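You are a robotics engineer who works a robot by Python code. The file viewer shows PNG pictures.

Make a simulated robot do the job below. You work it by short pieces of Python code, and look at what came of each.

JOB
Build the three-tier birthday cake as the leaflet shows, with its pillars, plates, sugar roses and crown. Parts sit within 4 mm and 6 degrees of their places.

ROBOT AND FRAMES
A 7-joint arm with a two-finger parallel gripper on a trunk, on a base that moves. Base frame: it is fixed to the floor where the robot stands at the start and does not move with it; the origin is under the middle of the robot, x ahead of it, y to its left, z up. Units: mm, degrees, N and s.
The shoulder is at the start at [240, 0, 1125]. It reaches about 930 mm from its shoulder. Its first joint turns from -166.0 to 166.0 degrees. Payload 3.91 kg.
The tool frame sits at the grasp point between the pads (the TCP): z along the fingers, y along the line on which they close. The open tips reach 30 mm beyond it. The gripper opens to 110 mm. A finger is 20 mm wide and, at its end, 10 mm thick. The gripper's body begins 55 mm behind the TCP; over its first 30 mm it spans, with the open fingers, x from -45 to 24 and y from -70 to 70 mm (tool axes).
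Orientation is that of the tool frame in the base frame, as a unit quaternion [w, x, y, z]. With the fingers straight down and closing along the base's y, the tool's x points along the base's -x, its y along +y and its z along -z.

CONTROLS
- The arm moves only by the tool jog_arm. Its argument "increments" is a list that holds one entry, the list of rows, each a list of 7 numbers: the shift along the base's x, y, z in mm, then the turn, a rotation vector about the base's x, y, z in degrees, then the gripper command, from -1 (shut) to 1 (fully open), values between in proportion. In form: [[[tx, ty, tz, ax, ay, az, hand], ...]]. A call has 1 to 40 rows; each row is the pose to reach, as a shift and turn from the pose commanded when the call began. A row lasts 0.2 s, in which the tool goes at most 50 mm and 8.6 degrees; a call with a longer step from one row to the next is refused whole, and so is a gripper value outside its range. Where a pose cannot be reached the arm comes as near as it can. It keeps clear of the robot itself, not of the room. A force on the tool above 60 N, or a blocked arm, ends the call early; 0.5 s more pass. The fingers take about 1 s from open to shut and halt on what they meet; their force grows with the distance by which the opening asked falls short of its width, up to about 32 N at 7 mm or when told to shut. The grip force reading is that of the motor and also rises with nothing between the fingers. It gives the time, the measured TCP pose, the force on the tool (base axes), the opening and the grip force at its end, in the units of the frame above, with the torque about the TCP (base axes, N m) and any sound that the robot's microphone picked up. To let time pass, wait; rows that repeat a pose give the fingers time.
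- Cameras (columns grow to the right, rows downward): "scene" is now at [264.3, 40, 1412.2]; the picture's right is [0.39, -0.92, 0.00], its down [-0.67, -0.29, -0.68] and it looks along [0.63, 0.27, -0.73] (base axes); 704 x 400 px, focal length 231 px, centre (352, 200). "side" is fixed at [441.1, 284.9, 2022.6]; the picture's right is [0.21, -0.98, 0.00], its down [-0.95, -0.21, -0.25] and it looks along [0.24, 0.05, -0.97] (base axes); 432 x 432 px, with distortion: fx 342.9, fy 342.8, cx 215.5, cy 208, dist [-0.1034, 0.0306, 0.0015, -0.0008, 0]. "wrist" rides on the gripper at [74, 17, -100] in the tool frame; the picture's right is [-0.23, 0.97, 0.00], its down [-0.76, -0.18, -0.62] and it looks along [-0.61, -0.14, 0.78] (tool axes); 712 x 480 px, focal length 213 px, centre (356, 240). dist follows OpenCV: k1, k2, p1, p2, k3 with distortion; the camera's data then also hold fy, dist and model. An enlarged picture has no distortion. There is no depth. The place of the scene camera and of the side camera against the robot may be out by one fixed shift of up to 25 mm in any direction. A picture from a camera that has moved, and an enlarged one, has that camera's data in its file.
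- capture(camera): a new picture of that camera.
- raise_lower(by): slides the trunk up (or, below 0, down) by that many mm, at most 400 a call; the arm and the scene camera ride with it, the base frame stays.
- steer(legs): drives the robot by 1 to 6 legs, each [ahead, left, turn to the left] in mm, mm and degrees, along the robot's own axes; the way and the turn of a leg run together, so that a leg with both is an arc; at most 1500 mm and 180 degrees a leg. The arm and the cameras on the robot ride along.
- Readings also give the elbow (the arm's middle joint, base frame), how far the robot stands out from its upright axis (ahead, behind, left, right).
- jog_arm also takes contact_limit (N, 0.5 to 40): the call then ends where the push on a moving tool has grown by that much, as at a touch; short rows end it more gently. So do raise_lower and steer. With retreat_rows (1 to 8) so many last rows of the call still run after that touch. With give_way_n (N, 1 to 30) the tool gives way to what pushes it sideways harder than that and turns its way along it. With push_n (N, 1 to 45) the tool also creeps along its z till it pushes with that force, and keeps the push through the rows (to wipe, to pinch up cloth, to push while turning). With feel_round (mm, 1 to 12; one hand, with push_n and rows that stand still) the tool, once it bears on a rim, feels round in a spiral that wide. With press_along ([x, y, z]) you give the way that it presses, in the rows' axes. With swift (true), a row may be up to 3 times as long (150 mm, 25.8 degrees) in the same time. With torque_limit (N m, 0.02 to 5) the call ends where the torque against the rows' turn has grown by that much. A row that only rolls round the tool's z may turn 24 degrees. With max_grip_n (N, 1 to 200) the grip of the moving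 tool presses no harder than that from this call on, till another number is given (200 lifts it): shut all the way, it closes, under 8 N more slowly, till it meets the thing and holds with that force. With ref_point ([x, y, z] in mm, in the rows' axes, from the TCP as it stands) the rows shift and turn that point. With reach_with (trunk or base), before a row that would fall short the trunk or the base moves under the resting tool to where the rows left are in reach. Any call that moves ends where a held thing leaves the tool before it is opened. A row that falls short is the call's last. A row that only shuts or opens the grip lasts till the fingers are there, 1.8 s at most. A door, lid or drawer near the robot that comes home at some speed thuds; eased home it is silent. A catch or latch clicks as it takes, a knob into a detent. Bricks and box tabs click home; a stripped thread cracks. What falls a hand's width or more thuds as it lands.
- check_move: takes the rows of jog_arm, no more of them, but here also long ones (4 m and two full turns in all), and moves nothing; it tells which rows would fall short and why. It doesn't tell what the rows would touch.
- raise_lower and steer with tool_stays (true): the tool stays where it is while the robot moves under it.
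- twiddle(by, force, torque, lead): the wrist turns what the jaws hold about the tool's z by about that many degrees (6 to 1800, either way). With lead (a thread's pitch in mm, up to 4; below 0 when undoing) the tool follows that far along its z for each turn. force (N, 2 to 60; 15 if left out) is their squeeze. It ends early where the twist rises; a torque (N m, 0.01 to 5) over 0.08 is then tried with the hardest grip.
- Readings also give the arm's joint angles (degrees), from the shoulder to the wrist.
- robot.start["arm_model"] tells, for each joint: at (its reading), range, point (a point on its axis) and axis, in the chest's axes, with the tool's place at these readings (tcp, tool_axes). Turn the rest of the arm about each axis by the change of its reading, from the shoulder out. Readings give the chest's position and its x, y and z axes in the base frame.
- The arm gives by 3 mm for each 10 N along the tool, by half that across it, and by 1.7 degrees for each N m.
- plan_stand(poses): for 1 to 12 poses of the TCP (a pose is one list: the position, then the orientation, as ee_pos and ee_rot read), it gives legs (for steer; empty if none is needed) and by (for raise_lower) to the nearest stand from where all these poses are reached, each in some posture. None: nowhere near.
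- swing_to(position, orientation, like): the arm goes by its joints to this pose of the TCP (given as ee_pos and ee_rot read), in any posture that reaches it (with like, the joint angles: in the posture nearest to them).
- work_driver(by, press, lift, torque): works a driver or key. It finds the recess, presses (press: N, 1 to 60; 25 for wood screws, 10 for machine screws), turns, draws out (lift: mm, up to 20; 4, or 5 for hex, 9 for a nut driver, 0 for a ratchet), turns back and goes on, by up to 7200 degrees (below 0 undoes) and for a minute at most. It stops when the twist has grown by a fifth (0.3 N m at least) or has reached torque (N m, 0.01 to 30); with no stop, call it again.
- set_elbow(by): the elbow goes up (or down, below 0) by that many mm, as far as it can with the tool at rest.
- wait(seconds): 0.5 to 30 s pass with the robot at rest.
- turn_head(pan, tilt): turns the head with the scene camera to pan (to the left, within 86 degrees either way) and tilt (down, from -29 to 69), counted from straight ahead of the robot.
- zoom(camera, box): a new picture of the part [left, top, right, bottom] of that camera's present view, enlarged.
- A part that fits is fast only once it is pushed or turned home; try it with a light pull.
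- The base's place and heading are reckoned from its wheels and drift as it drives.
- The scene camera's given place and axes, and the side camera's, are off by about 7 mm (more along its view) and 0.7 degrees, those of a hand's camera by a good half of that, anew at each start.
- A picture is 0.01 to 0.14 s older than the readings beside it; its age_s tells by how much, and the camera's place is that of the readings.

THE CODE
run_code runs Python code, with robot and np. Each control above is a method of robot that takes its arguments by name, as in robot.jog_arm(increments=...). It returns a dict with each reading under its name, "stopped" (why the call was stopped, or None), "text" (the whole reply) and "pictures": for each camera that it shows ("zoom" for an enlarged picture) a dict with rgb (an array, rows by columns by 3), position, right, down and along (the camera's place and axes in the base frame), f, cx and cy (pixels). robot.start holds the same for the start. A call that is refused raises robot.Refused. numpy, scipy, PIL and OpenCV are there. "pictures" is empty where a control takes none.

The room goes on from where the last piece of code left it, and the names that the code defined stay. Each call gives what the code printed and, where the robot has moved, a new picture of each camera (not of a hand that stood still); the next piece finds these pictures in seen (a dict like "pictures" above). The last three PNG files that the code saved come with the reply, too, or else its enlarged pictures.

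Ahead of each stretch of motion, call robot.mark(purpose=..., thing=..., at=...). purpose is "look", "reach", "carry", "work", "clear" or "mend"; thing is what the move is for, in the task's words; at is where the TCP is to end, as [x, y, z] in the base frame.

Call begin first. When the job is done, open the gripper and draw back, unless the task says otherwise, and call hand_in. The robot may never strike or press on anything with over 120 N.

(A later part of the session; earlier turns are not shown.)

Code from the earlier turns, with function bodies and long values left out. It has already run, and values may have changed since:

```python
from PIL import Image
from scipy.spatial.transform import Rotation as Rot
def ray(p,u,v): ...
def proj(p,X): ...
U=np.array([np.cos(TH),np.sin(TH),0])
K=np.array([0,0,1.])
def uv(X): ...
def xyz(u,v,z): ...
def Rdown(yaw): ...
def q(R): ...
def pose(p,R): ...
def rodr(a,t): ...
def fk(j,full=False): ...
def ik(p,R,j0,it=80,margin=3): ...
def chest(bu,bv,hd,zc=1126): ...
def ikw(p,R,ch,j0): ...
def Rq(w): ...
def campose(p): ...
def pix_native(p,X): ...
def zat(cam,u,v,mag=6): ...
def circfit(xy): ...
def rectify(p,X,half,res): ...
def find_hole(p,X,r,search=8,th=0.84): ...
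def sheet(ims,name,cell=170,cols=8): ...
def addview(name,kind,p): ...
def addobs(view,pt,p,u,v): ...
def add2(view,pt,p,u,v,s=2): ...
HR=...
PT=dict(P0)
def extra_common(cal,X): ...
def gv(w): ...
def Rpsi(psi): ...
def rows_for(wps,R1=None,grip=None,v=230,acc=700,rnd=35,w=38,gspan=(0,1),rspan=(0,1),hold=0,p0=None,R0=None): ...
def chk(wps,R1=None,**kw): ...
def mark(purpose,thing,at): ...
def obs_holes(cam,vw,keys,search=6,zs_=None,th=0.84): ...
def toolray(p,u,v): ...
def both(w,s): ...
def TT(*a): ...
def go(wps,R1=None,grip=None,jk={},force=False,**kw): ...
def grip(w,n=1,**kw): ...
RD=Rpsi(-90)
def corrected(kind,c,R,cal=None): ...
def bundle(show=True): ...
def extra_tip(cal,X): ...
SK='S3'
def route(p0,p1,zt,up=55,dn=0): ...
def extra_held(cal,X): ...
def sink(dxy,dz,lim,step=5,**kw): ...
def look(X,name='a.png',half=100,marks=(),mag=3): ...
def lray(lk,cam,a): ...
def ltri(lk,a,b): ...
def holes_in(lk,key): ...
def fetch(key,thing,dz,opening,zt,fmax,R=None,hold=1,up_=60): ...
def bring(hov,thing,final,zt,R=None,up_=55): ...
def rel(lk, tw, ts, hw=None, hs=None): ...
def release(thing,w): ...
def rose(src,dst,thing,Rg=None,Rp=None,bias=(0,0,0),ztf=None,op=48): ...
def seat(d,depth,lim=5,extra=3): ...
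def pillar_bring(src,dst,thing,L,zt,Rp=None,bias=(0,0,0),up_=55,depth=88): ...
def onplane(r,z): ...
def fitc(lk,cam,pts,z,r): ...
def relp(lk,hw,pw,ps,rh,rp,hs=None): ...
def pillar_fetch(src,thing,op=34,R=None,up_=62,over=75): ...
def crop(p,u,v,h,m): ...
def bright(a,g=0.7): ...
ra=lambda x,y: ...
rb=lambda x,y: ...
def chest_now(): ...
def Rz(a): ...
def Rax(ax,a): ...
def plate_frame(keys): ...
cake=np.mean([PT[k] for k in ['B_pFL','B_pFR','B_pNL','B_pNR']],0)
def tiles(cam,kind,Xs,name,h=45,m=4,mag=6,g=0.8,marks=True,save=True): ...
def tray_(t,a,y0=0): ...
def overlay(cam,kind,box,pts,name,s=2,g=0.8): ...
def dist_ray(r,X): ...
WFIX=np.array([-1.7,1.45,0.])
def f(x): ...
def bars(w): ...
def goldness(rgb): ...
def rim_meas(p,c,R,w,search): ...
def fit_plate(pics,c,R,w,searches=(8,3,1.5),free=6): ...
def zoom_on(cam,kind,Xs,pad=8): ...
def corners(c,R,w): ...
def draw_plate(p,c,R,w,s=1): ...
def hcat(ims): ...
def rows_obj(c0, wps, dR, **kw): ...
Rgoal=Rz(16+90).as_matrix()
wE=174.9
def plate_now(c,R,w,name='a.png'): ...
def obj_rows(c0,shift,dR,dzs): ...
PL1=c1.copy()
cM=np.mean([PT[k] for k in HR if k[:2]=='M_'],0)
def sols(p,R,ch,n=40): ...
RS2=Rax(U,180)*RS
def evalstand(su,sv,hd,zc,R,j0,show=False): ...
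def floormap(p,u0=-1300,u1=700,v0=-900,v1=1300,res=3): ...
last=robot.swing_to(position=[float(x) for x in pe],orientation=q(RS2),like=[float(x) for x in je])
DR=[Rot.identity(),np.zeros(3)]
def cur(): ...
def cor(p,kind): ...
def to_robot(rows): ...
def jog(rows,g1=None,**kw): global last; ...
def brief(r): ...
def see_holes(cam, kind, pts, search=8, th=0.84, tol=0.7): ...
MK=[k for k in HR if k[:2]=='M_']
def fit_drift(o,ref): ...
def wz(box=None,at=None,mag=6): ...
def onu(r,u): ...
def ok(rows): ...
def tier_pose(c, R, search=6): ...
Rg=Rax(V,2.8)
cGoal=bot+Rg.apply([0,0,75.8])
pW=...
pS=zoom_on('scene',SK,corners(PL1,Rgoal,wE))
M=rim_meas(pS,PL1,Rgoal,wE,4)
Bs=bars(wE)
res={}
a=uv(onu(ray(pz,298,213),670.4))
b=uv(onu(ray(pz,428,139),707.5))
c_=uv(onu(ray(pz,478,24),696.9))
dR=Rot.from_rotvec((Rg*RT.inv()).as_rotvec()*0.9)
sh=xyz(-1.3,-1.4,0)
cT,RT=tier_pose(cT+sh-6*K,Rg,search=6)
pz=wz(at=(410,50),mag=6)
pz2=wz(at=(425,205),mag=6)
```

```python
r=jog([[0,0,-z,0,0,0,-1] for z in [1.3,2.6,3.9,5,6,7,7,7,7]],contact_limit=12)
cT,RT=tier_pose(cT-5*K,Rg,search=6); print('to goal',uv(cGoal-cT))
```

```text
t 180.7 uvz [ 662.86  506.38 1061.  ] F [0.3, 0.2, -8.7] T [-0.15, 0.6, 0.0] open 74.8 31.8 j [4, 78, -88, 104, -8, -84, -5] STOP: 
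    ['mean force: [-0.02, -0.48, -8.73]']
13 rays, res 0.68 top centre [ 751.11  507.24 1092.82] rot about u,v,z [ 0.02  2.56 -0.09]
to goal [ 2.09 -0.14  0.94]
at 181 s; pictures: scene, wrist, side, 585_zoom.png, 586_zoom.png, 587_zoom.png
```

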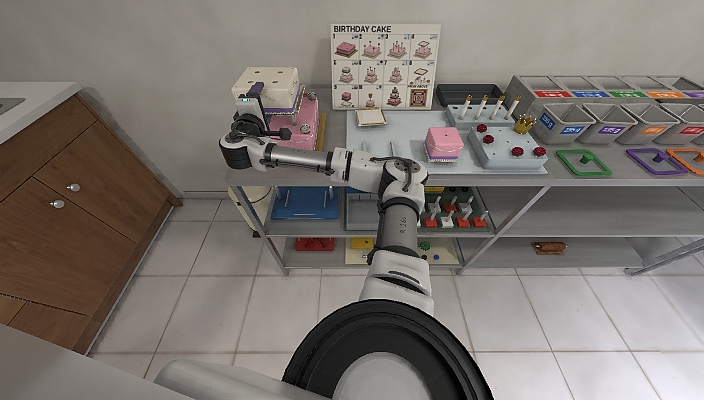

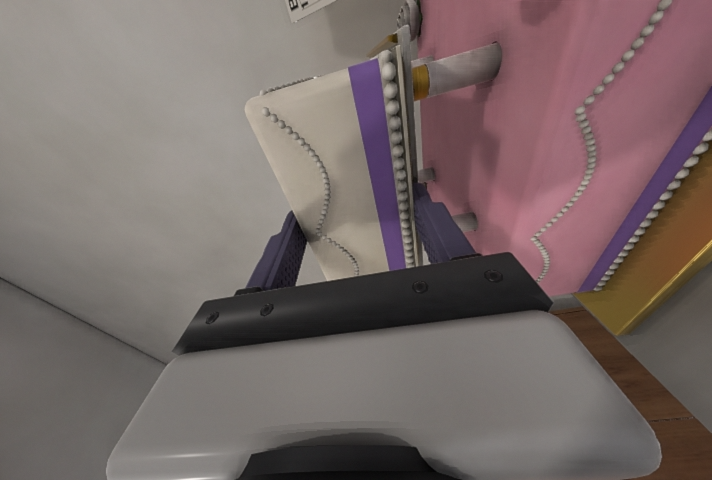

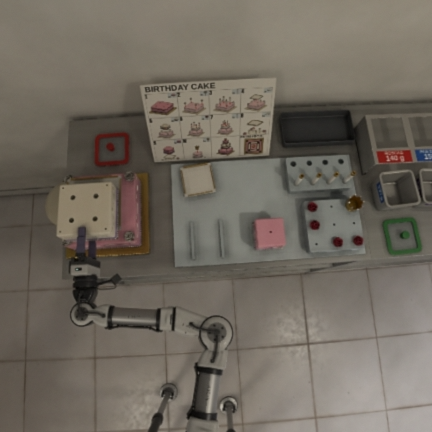

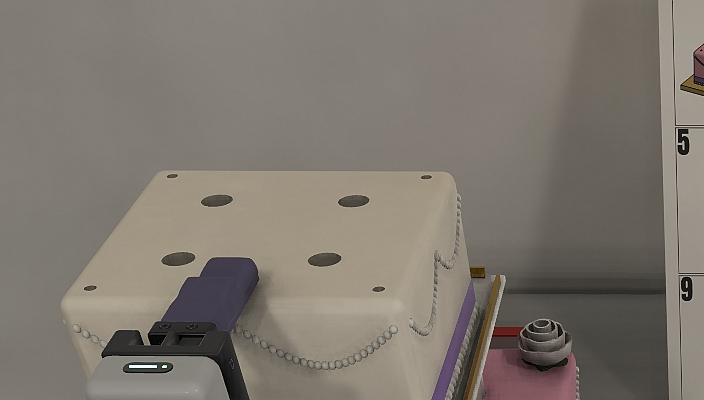

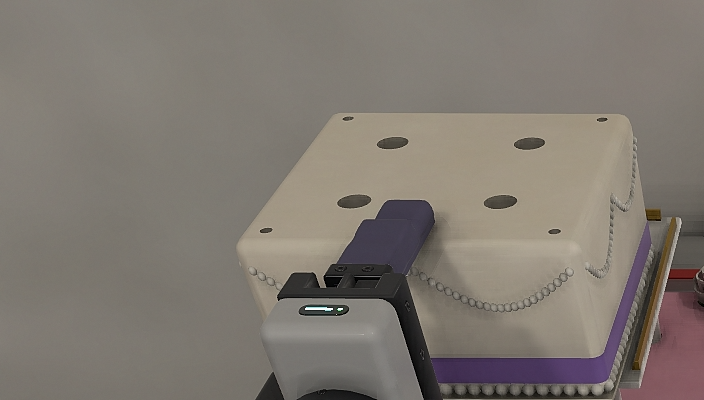

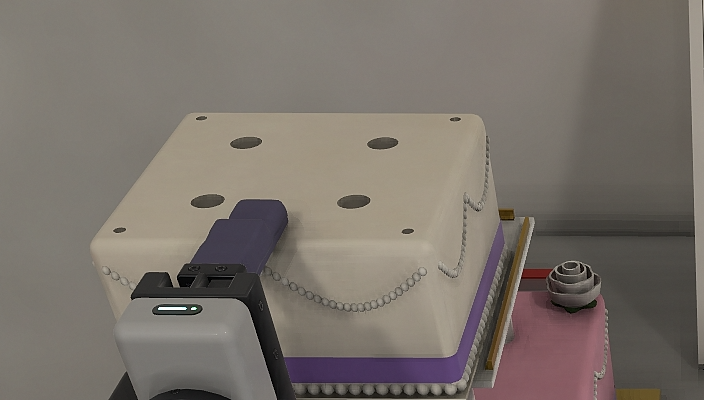

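```python
r=jog([[0,0,-z,0,0,0,-1] for z in [1,2,2,2]])
p,R=cur(); mark('clear','middle tier',p-U*38)
grip(88)
cT,RT=tier_pose(cT,RT,search=5)
pz=wz(at=(410,50),mag=6); pz2=wz(at=(425,205),mag=6); Image.fromarray(hcat([bright(pz['rgb'],0.7),bright(pz2['rgb'],0.7)])).save('c.png')
```

```text
t 181.6 uvz [ 662.38  508.39 1059.  ] F [0.6, 0.3, -4.2] T [-0.16, 0.47, -0.01] open 74.8 31.6 j [4, 78, -88, 104, -9, -84, -5] STOP: 
    ['mean force: [0.23, 0.13, -4.89]']
t 183.5 uvz [ 663.29  507.92 1058.6 ] F [0.0, 0.3, -0.2] T [0.02, -0.02, 0.02] open 87.9 0.2 j [4, 78, -88, 104, -9, -84, -5] STOP: 
    ['mean force: [0.05, 0.13, -0.69]']
16 rays, res 0.59 top centre [ 750.57  507.04 1092.43] rot about u,v,z [-0.01  2.33 -0.14]
at 184 s; pictures: scene, wrist, side, c.png
```

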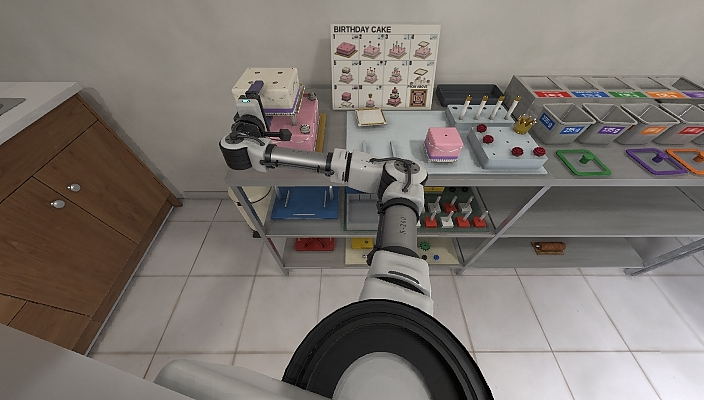

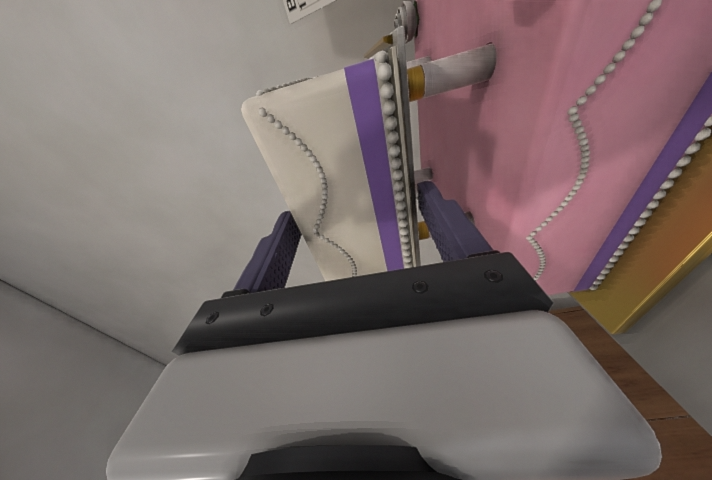

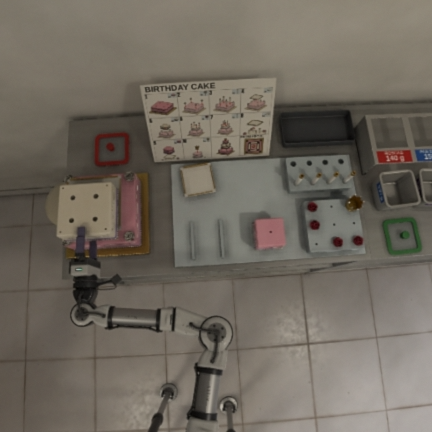

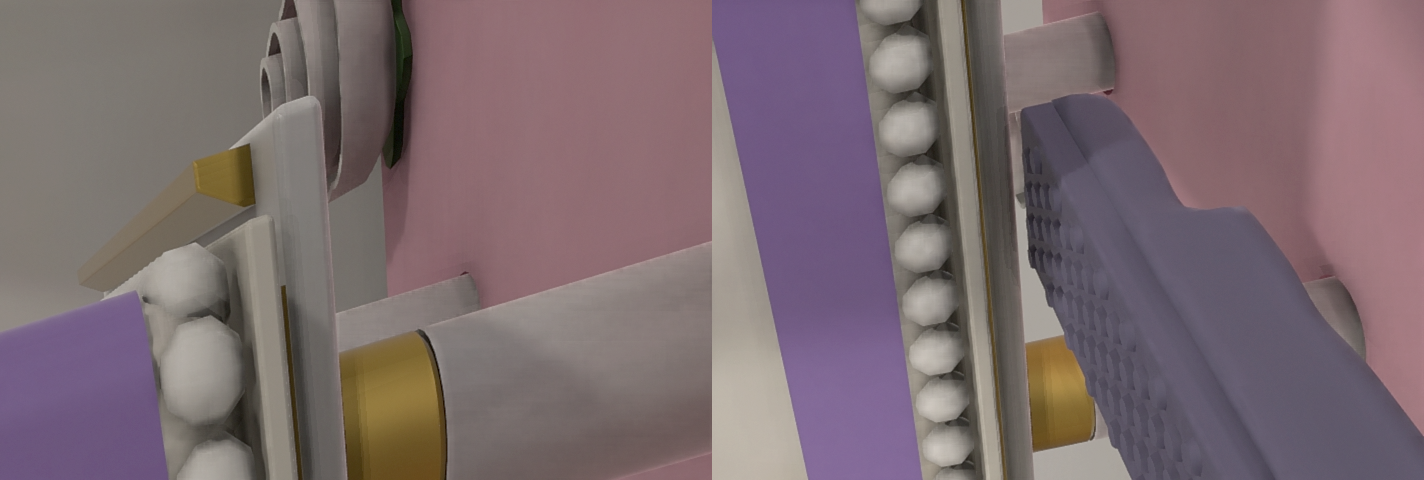

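```python
p,R=cur(); rv=np.degrees((RS2*R.inv()).as_rotvec()); t=xyz(628,507.3,1041)-p
rows=[[float(x) for x in np.r_[-U*d_,0,0,0,gv(88)]] for d_ in (8,22,34,37)]
for s in (0.2,0.45,0.7,0.9,1,1): rows.append([float(x) for x in np.r_[-U*37+(t+U*37)*s,rv*s,gv(88-s*86)]])
if ok(rows):
    jog(rows)
    mark('work','middle tier',xyz(677.5,507.3,1041))
    p,R=cur(); d=xyz(676.5,507.3,1041)-p
    rows=[[float(x) for x in np.r_[d*s,0,0,0,gv(2)]] for s in np.linspace(0,1,14)[1:]]
    r=jog(rows+[rows[-1]],contact_limit=14)
    cT,RT=tier_pose(xyz(783,507.1,1090),Rot.identity(),search=10)
    pz=wz(at=(410,50),mag=6); pz2=wz(at=(390,205),mag=4); Image.fromarray(hcat([bright(pz['rgb'],0.7),bright(pz2['rgb'],0.7)])).save('c.png')
```

```text
t 185.6 uvz [ 627.92  506.24 1039.2 ] F [0.7, 0.4, 0.3] T [0.03, -0.04, 0.02] open 0.0 23.7 j [6, 76, -91, 110, -13, -88, -3] STOP: 
t 188.6 uvz [ 676.4   506.52 1040.5 ] F [-1.7, -1.2, -0.4] T [0.0, 0.03, -0.02] open 0.0 24.1 j [4, 77, -90, 101, -13, -81, -3] STOP: 
16 rays, res 0.58 top centre [ 785.62  507.52 1089.36] rot about u,v,z [-0.01  0.15 -0.15]
at 189 s; pictures: scene, wrist, side, c.png
```

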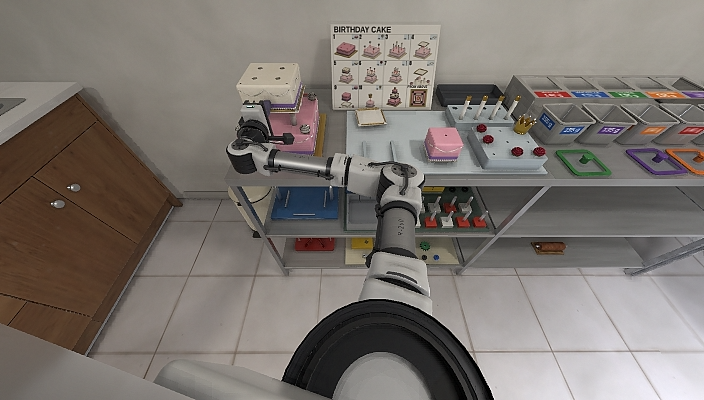

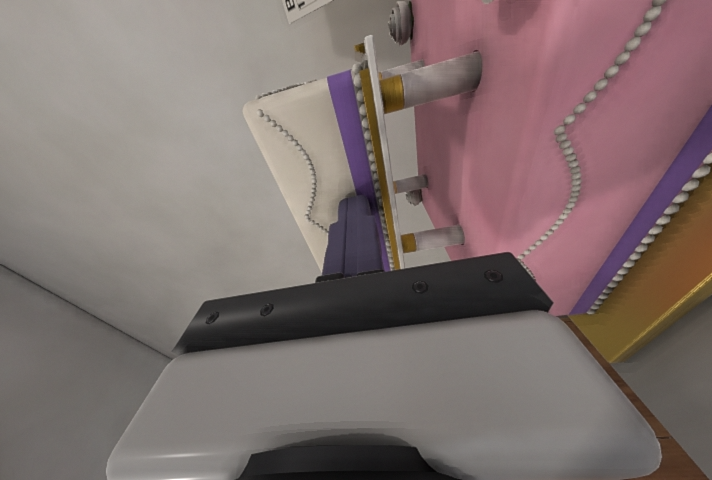

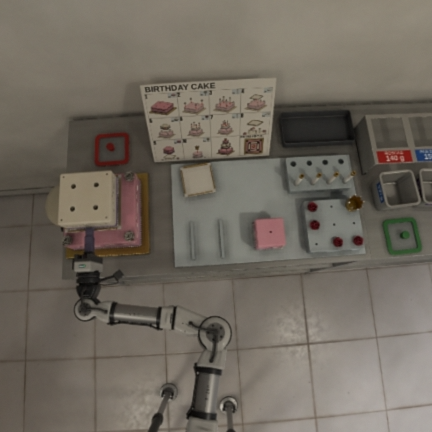

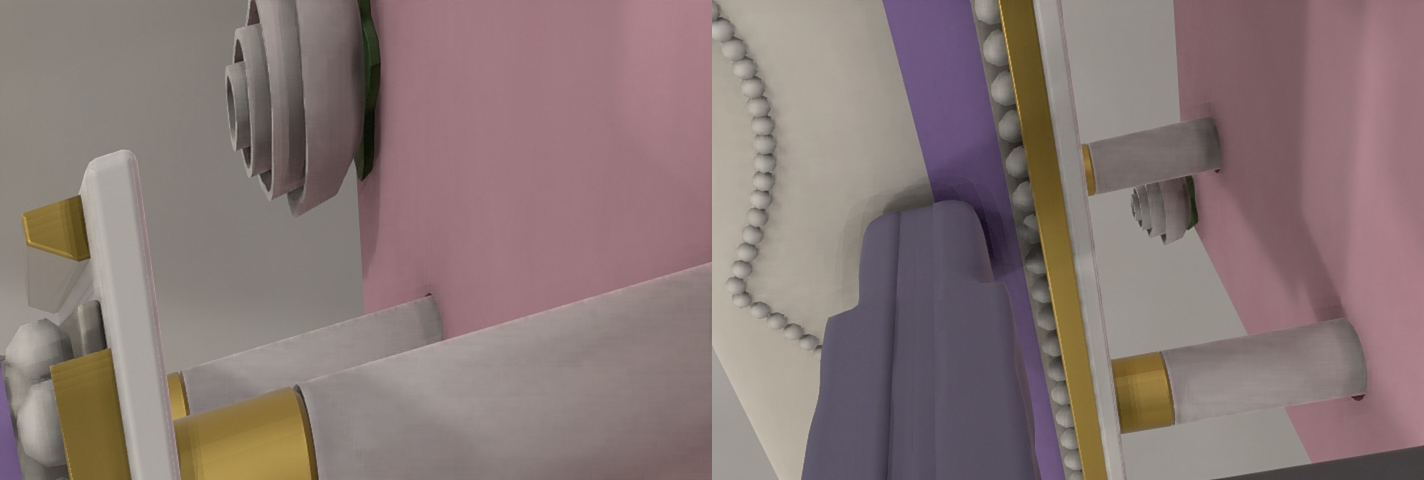

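```python
cM2,RM2=cT.copy(),RT
p,R=cur(); mark('clear','middle tier',xyz(520,490,1060))
go([p-U*60,xyz(520,490,1060)],None,48,v=200,acc=400,rnd=30,gspan=(0.3,1))
c_now,Rc=chest_now(); jn=np.array(last['joint angles'])
inv=lambda X: DR[0].inv().apply(X-DR[1])
pe=inv(xyz(350,-84,1050)); Re=DR[0].inv()*RD
je,e=ikw(pe,Re,(c_now,Rc),[85,98,-80,110,-80,100,-80]); print(je.round(),e,(fk(je,True)[2][3]+[140,0,0]).round())
print([uv(c_now+Rc@fk(jn+(je-jn)*t)[0]).round().astype(int).tolist() for t in np.linspace(0,1,9)])
```

```text
t 190.5 uvz [ 520.46  491.68 1059.1 ] F [0.2, 0.0, -0.8] T [-0.01, -0.03, 0.01] open 48.2 0.0 j [8, 76, -93, 128, -14, -105, -7] STOP: 
[ 87.  99. -75. 110. -76. 101. -80.] 0.00482230105003042 [ 294. -352.   66.]
[[521, 488, 1060], [568, 476, 1126], [587, 455, 1177], [587, 426, 1194], [580, 378, 1172], [567, 298, 1125], [535, 181, 1073], [464, 42, 1042], [348, -87, 1050]]
at 190 s; pictures: scene, wrist, side
```

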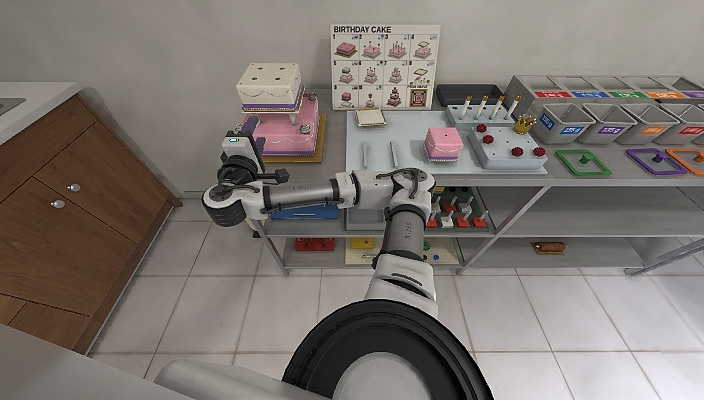

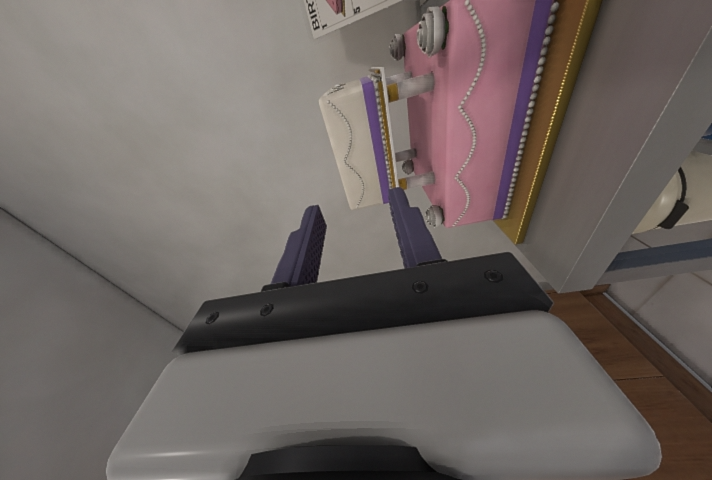

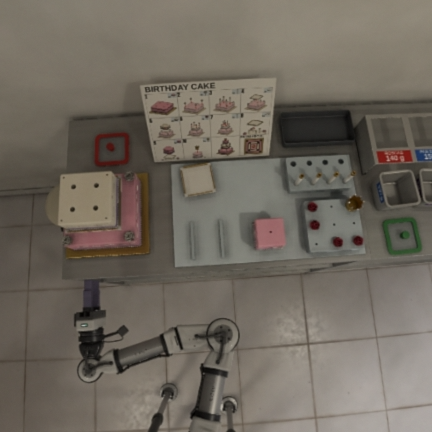

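```python
mx=[]
for j0 in [[85,75,-100,110,-100,100,-80],[85,120,-55,110,-60,100,-80],[85,98,-80,110,-80,100,-80]]:
    j_,e=ikw(pe,Re,(c_now,Rc),j0); P=[uv(c_now+Rc@(fk(jn+(j_-jn)*t)[0]+30*fk(jn+(j_-jn)*t)[1][:,2])) for t in np.linspace(0,1,30)]; P=np.array(P); mx.append(P[:,0].max()); print(j_.round(),P[np.argmax(P[:,0])].round(),P[:,2].min().round())
if max(mx)<665:
    mark('reach','red sugar rose',PT['r11']+[0,0,10])
    last=robot.swing_to(position=[float(x) for x in pe],orientation=q(Re),like=[float(x) for x in je]); brief(last); print(uv(last['elbow']),last['trunk travel left (down, up)'])
    last=robot.raise_lower(by=float(min(50,last['trunk travel left (down, up)'][1]-2))); brief(last)
    last=robot.steer(legs=[[420,0,0]]); brief(last); print(last['robot x, y, heading'],last['chest position'],uv(last['elbow']))
```

```text
[ 84.  91. -70. 110. -82. 109. -78.] [ 605.  477. 1193.] 1012.0
[ 88. 106. -80. 110. -72.  94. -82.] [ 617.  451. 1195.] 1011.0
[ 87.  99. -75. 110. -76. 101. -80.] [ 611.  464. 1196.] 1011.0
t 195.7 uvz [ 349.36  -85.14 1049.4 ] F [-0.7, -0.8, -1.2] T [0.04, 0.02, 0.02] open 48.2 0.1 j [87, 99, -76, 110, -76, 100, -80] STOP: 
[  -7.67 -111.3  1186.6 ] [-630.0, 53.0]
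t 196.8 uvz [ 350.12  -83.9  1100.2 ] F [-0.4, -0.9, -0.1] T [0.0, 0.03, 0.0] open 48.2 0.1 j [87, 99, -75, 110, -76, 100, -80] STOP: 
t 199.7 uvz [ 753.13 -198.56 1099.8 ] F [0.4, 0.4, -0.2] T [-0.01, 0.0, -0.03] open 48.2 0.1 j [87, 99, -75, 110, -76, 100, -80] STOP: 
[147.5, 244.2, 0.1] [289.4, 240.7, 1163.0] [ 398.13 -228.18 1232.7 ]
at 200 s; pictures: scene, wrist, side
```

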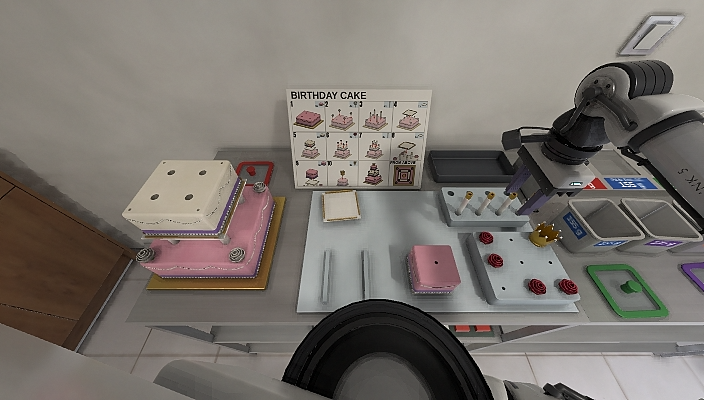

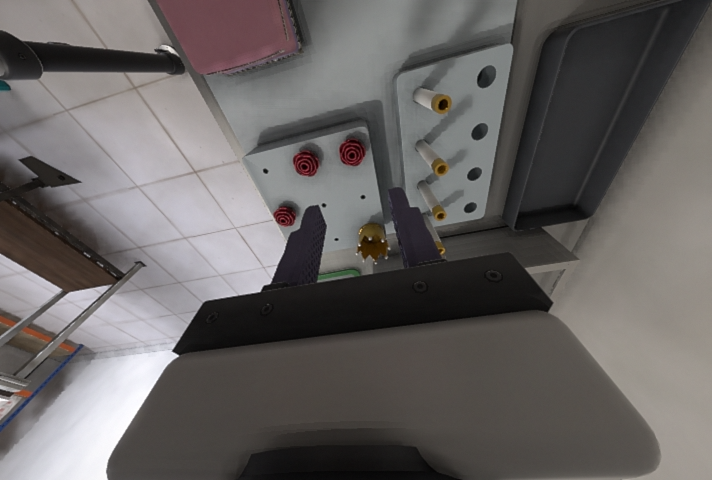

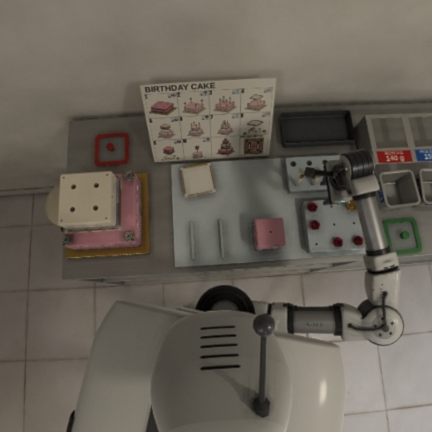

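```python
LOC={k:PT[k]-cM for k in MK}
for k in MK: PT['N'+k[1:]]=cM2+LOC[k]; HR['N'+k[1:]]=HR[k]
NK=['N'+k[1:] for k in MK]
for a,b in [('h22','r22'),('h12','r12'),('h23','r23')]: PT[a]=PT[b]+PT['h31']-PT['r31']; HR[a]=3.9
ref=['T_h','h31','h22','h12','h23']+NK
od=see_holes('side','D0',{k:(PT[k],HR[k]) for k in ref},search=6); print('side',{k:uv(od[k]-PT[k])[:2].round(1).tolist() for k in od})
o=see_holes('scene',SK,{k:(PT[k],HR[k]) for k in ref},search=10); print('scene',{k:uv(o[k]-PT[k])[:2].round(1).tolist() for k in o})
fit_drift({k:o[k] for k in o if k in od},od)
o=see_holes('scene',SK,{k:(PT[k],HR[k]) for k in ref},search=5); print('scene-side',{k:uv(o[k]-od[k])[:2].round(1).tolist() for k in o if k in od})
ow=see_holes('wrist','W',{k:(PT[k],HR[k]) for k in ['h31','h22','h12','h23']},search=6); print('wrist',{k:uv(ow[k]+cur()[1].apply(WFIX)-PT[k])[:2].round(1).tolist() for k in ow})
cs=[PT[k] for k in ['r11','r21','r32','r33','S1','S2','S3','S4','crown','T_h','SP_NL','SP_NR','SP_FL','SP_FR']]
overlay('scene',SK,[310,175,600,310],cs,'a.png'); overlay('wrist','W',[240,60,500,270],cs,'b.png',s=1)
print(uv(cur()[0]))
```

```text
side {'T_h': [0.0, 0.1], 'h31': [0.1, 0.1], 'h22': [0.2, -0.1], 'h12': [0.3, -0.2], 'h23': [0.2, 0.2], 'N_rFL': [-1.2, 0.1], 'N_rFR': [-1.9, -0.1], 'N_rNL': [-1.4, 0.6], 'N_rNR': [-2.0, 0.6], 'N_pFL': [-1.4, 0.2], 'N_pFR': [-1.8, 0.1], 'N_pNL': [-1.4, 0.6], 'N_pNR': [-1.9, 0.5]}
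scene {'T_h': [-2.6, -4.0], 'h31': [-3.2, -3.8], 'h22': [-3.4, -4.0], 'h12': [-3.4, -4.4], 'h23': [-3.8, -3.7], 'N_rFL': [-1.5, -4.8], 'N_rFR': [-2.6, -4.9], 'N_rNL': [-1.5, -3.5], 'N_rNR': [-2.5, -3.5], 'N_pFL': [-1.7, -4.6], 'N_pFR': [-2.3, -4.6], 'N_pNL': [-1.7, -3.8], 'N_pNR': [-2.3, -3.9]}
drift step deg 0.24 res 0.2
scene-side {'T_h': [0.1, -0.1], 'h31': [0.0, -0.1], 'h22': [0.1, 0.1], 'h12': [-0.1, 0.1], 'h23': [-0.1, 0.2], 'N_rFL': [-0.2, -0.2], 'N_rFR': [-0.0, -0.1], 'N_rNL': [0.1, 0.1], 'N_rNR': [0.1, 0.0], 'N_pFL': [-0.1, -0.1], 'N_pFR': [0.0, -0.1], 'N_pNL': [-0.1, -0.1], 'N_pNR': [0.1, 0.0]}
wrist {'h31': [1.2, -0.2], 'h22': [1.4, -0.4], 'h12': [1.5, -0.7], 'h23': [1.4, -0.0]}
[ 756.45 -194.19 1099.8 ]
at 200 s; pictures: a.png, b.png
```

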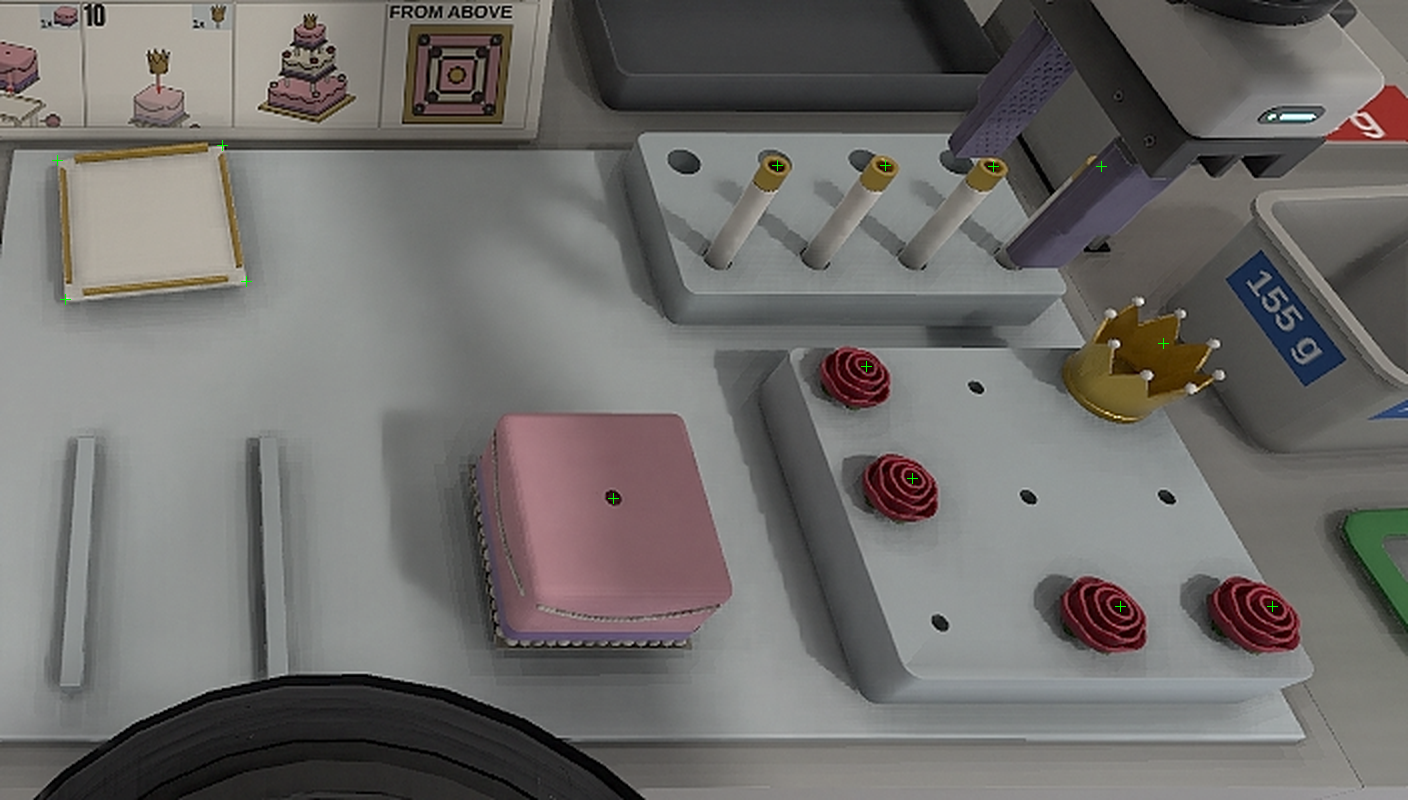

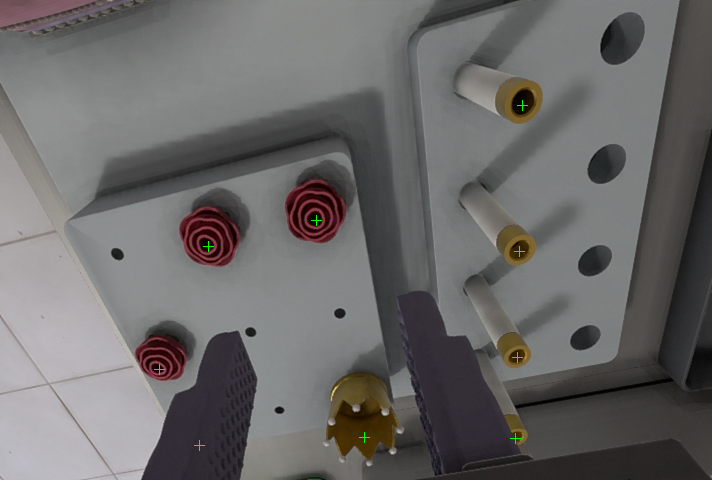

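```python
for k in NK: PT[k]=od[k]
print('mid centre - cake',uv(np.mean([PT[k] for k in NK],0)-cake))
def to_part(g,thing,op,zc,R=None,up_=50,over=75):
    R=RD if R is None else R
    mark('reach',thing,g); p0=cur()[0]; a,b=uv(p0),uv(g)
    if a[1]>300:
        zc=max(zc,a[2]+up_); w=[np.r_[p0[:2],zc],xyz(min(max(a[0],770),830),345,zc),xyz(max(790,(a[0]+b[0])/2+30),60,(zc+b[2]+over)/2+10),g+[0,0,over],g]; rn=[20,120,200,35]
    else: w=[g+[0,0,over],g]; rn=35
    go(w,R,op,v=245,acc=380,rnd=rn,gspan=(0.15,0.6),rspan=(0.12,0.8),hold=1); print('grasp err',uv(cur()[0]-g))
def to_cake(hov,thing,final,zc,R=None,up_=75,v=245):
    R=RD if R is None else R
    mark('carry',thing,final); p0=cur()[0]; a,b=uv(p0),uv(hov)
    w=[p0+[0,0,up_],xyz(max(800,(a[0]+b[0])/2+20),60,(a[2]+up_+zc)/2+15),xyz(min(max(b[0],770),830),330,zc),np.r_[hov[:2],zc],hov]
    go(w,R,v=v,acc=380,rnd=[20,200,100,15],rspan=(0.15,0.85),hold=1)
def rose2(src,dst,zc=1188):
    to_part(PT[src]+[0,0,10]+xyz(0.5,0,0),'red sugar rose',48,1172); grip(0,max_grip_n=12)
    p,R=cur(); tip=R.inv().apply(PT[src]-[0,0,52.5]-p); tip[1]=0
    h=PT[dst]; hov=h+[0,0,10]-RD.apply(tip)
    to_cake(hov,'red sugar rose',hov-[0,0,41],zc)
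    p,R=cur(); T_=p+R.apply(tip); print('tip-hole by readings',uv(T_-h))
    lk=look(h+[0,0,7],marks=[h,T_]); holes_in(lk,dst); lk['H']=h; return lk,T_
lk,T_=rose2('r11','N_rFL')
```

```text
mid centre - cake [ -0.07   0.72 134.04]
t 201.6 uvz [ 751.31 -197.02  944.4 ] F [-0.6, 0.8, 0.4] T [-0.01, 0.02, 0.01] open 48.2 0.0 j [88, 92, -93, 114, -90, 86, -80] STOP: 
grasp err [-1.05  1.01  0.66]
t 203.9 uvz [ 751.26 -197.22  944.8 ] F [0.5, 0.6, -0.1] T [-0.02, 0.0, -0.01] open 31.8 9.8 j [88, 92, -93, 114, -90, 86, -80] STOP: 
    ['mean force: [0.18, 0.07, -0.12]']
t 208.9 uvz [ 849.22  572.84 1162.3 ] F [-0.6, -0.5, -0.4] T [0.01, -0.01, 0.02] open 31.8 9.5 j [-26, 112, -88, 69, -70, 99, -9] STOP: 
tip-hole by readings [-0.5  -0.66  9.4 ]
wrist hole not found
scene hole [-0.19 -0.12  0.  ] 2.76
at 209 s; pictures: scene, wrist, side, a.png
```

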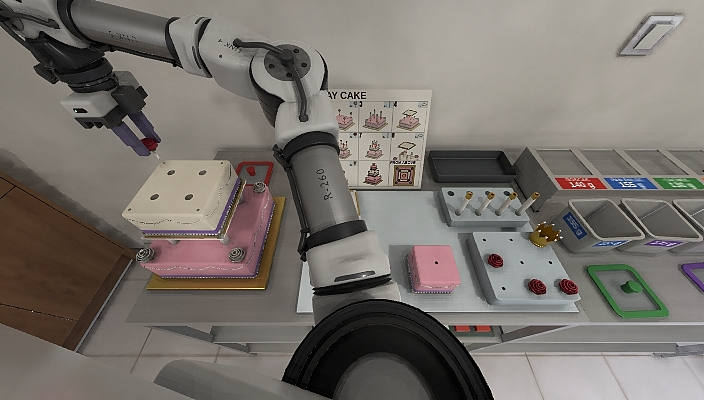

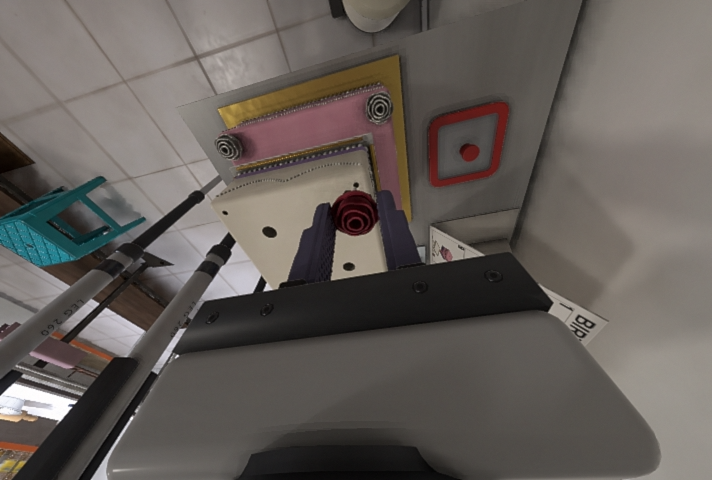

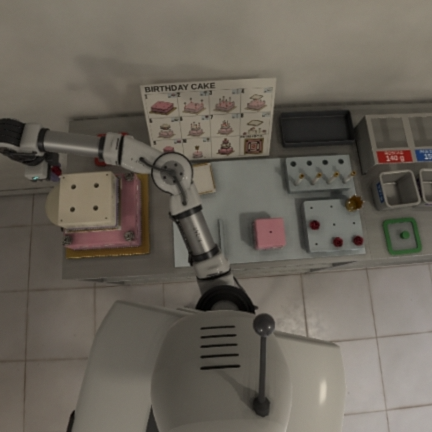

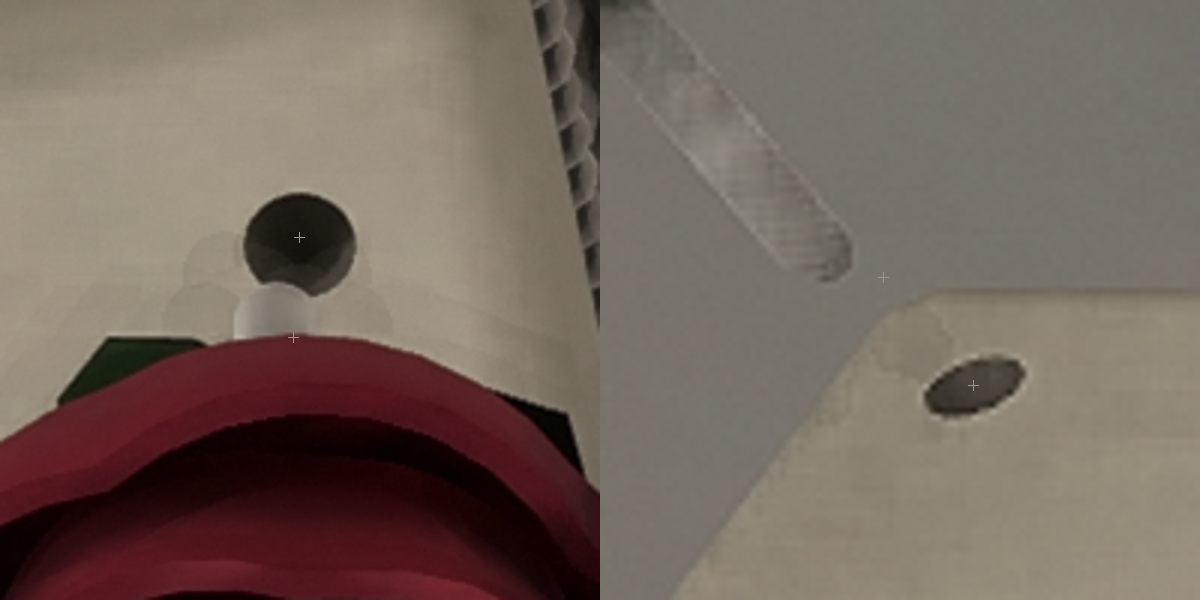

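```python
d=rel(lk,(276,324),(820,253),hw=(299.5,245))
if seat(d,28):
    release('red sugar rose',46)
    lk,T_=rose2('r21','N_rNL')
```

```text
tip-hole [-0.74  1.65 11.78] miss 0.04
t 211.4 uvz [ 851.09  572.11 1122.2 ] F [-0.3, 0.4, 0.7] T [-0.03, 0.02, -0.01] open 31.8 9.6 j [-25, 109, -90, 72, -71, 96, -8] STOP: stopped in row 9: the force on the tool changed by as much a
went down 40.1 expected 39.8
t 212.1 uvz [ 851.09  572.11 1122.1 ] F [-0.3, 0.3, 0.2] T [0.03, -0.01, 0.01] open 45.7 0.0 j [-25, 109, -90, 72, -71, 96, -8] STOP: 
    ['mean force: [0.26, 0.01, 0.4]']
t 217.3 uvz [ 688.4  -199.02  944.1 ] F [0.8, 0.2, 0.5] T [0.0, 0.02, 0.03] open 48.3 0.1 j [99, 87, -91, 122, -92, 90, -82] STOP: 
grasp err [-1.85 -0.85  0.29]
t 219.4 uvz [ 688.02 -198.92  944.3 ] F [0.0, 0.3, 0.2] T [0.01, -0.02, -0.01] open 31.1 9.0 j [99, 87, -91, 122, -92, 90, -82] STOP: 
    ['mean force: [-0.06, 0.01, 0.09]']
t 224.2 uvz [ 720.41  572.68 1162.1 ] F [0.6, 0.1, -0.7] T [-0.04, 0.03, -0.03] open 31.1 9.4 j [-24, 115, -84, 90, -65, 96, 12] STOP: 
tip-hole by readings [ 1.25 -0.28  9.74]
wrist hole [-0.16 -0.7   0.  ] 2.8
scene hole [0.13 0.39 0.  ] 2.78
at 224 s; pictures: scene, wrist, side, a.png
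```

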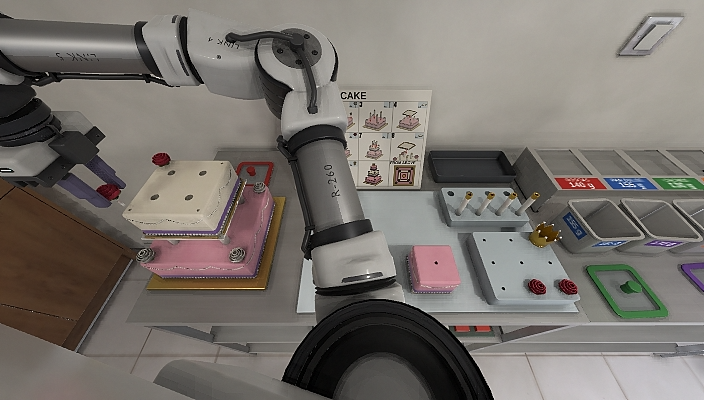

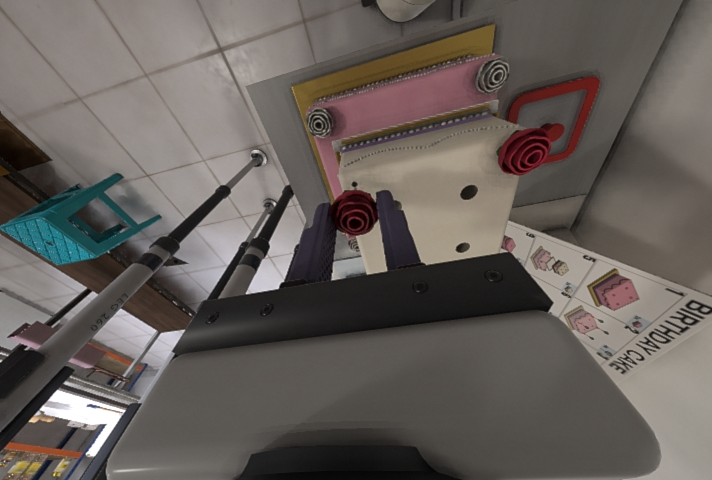

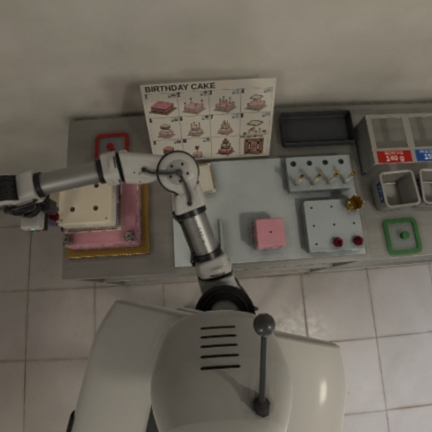

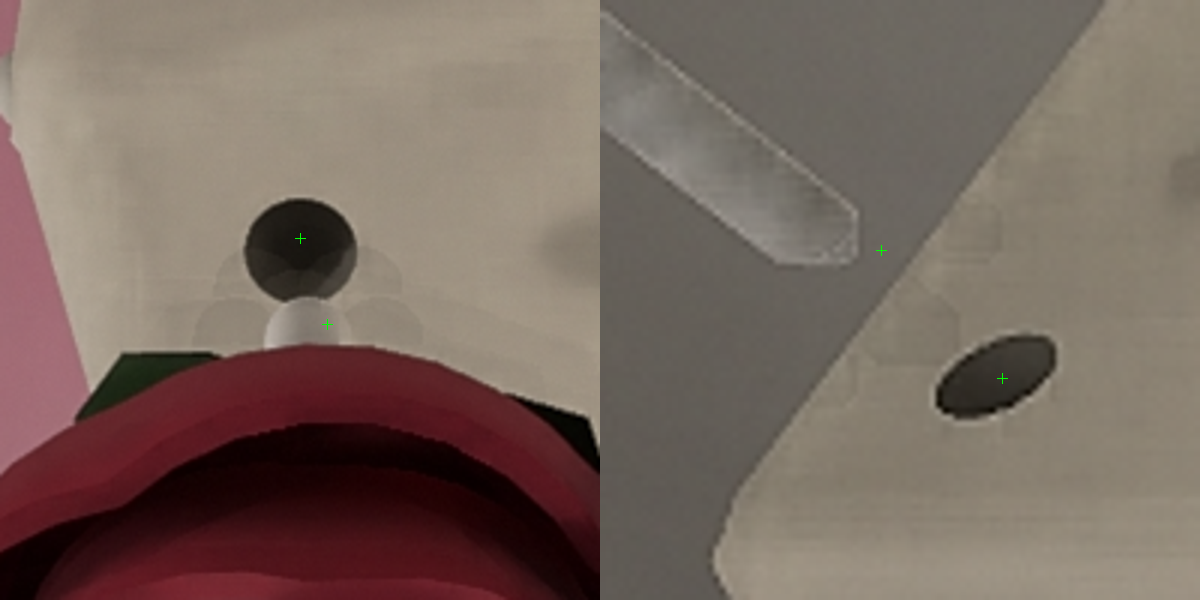

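```python
d=rel(lk,(307,339),(815,236))
if seat(d,28):
    release('red sugar rose',46)
    lk,T_=rose2('r32','N_rFR')
```

```text
tip-hole [ 0.53  0.89 11.75] miss 0.01
t 226.8 uvz [ 719.71  571.63 1121.8 ] F [0.3, 0.0, 0.1] T [0.0, -0.01, -0.02] open 31.1 9.7 j [-24, 112, -86, 93, -68, 92, 13] STOP: stopped in row 9: the force on the tool changed by as much a
went down 40.3 expected 39.8
t 227.6 uvz [ 719.71  571.63 1121.8 ] F [0.7, 0.6, 0.2] T [0.02, 0.02, -0.01] open 46.4 0.0 j [-24, 112, -86, 93, -68, 92, 13] STOP: 
    ['mean force: [-0.12, 0.39, 0.17]']
t 232.7 uvz [ 630.07 -268.49  942.9 ] F [-0.4, 0.3, 0.0] T [0.01, 0.0, -0.02] open 48.2 0.2 j [108, 86, -90, 116, -93, 92, -97] STOP: 
grasp err [ 1.74  0.16 -0.91]
t 234.8 uvz [ 629.95 -268.56  943.  ] F [-0.3, -0.1, -0.6] T [0.01, -0.04, -0.01] open 31.8 9.3 j [108, 86, -90, 116, -93, 92, -97] STOP: 
    ['mean force: [0.01, 0.14, -0.02]']
t 239.6 uvz [ 847.43  443.74 1162.3 ] F [-0.7, -0.1, 0.2] T [-0.03, -0.02, -0.02] open 31.8 10.4 j [-3, 112, -81, 93, -67, 97, -7] STOP: 
tip-hole by readings [-1.1   1.29 11.23]
wrist hole not found
scene hole [ 0.   -0.06  0.  ] 2.76
at 240 s; pictures: scene, wrist, side, a.png
```

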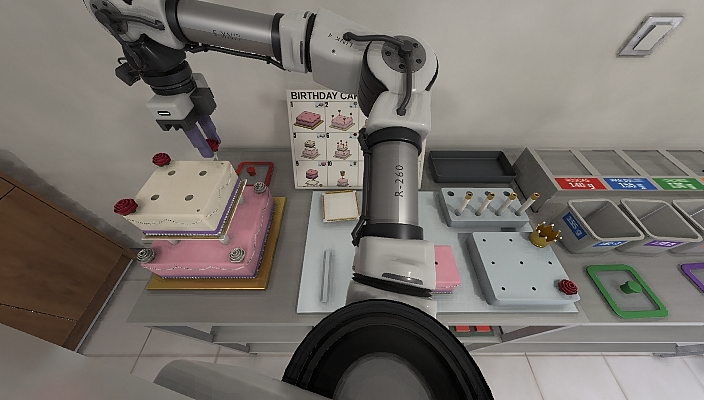

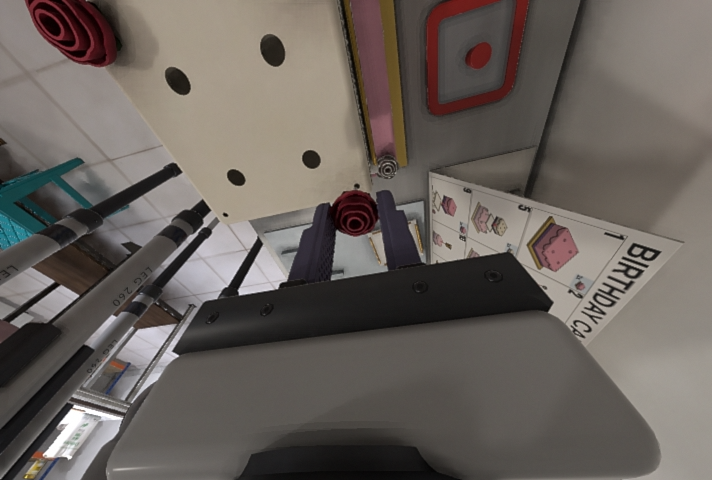

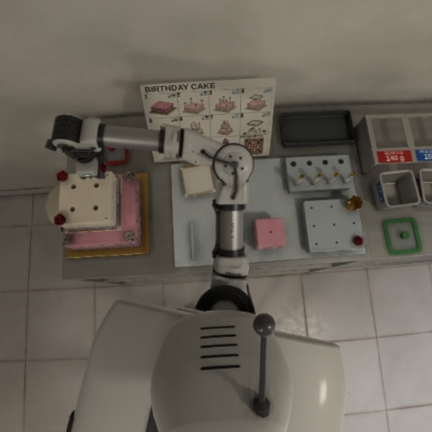

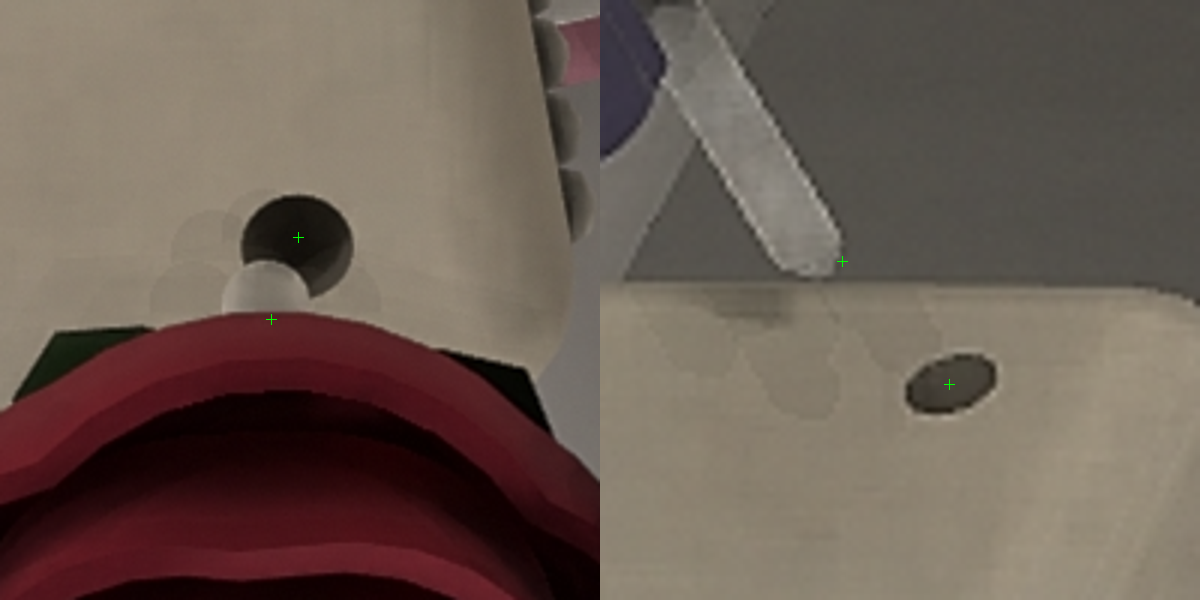

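```python
d=rel(lk,(265,302),(805,250),hw=(297,246))
if seat(d,28):
    release('red sugar rose',46)
    lk,T_=rose2('r33','N_rNR')
```

```text
tip-hole [-1.01  3.2  12.2 ] miss 0.2
t 242.2 uvz [ 848.68  440.39 1120.6 ] F [0.3, -0.2, 1.0] T [-0.02, 0.02, 0.01] open 31.8 9.6 j [-2, 110, -84, 96, -70, 94, -6] STOP: stopped in row 9: the force on the tool changed by as much a
went down 41.7 expected 40.2
t 242.7 uvz [ 848.68  440.39 1120.6 ] F [0.2, 0.4, -0.5] T [0.0, 0.0, 0.02] open 45.9 0.0 j [-2, 110, -84, 96, -70, 94, -6] STOP: 
    ['mean force: [-0.31, -0.2, -0.01]']
t 247.8 uvz [ 627.53 -338.44  944.4 ] F [-0.3, -0.1, -0.4] T [0.01, 0.0, -0.01] open 47.7 0.0 j [105, 86, -89, 103, -94, 92, -107] STOP: 
grasp err [-0.88 -0.07  0.51]
t 249.9 uvz [ 627.62 -338.47  944.6 ] F [-0.1, -0.4, 0.6] T [-0.01, -0.02, 0.01] open 31.2 9.0 j [105, 86, -89, 103, -94, 92, -107] STOP: 
    ['mean force: [0.05, 0.07, -0.06]']
t 255.2 uvz [ 719.38  441.81 1162.3 ] F [0.3, 0.0, 0.4] T [0.02, 0.04, -0.04] open 31.2 10.0 j [-2, 112, -72, 112, -63, 97, 14] STOP: 
tip-hole by readings [ 0.87 -0.73  9.74]
wrist hole not found
scene hole [0.07 0.19 0.  ] 2.8
at 255 s; pictures: scene, wrist, side, a.png
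```

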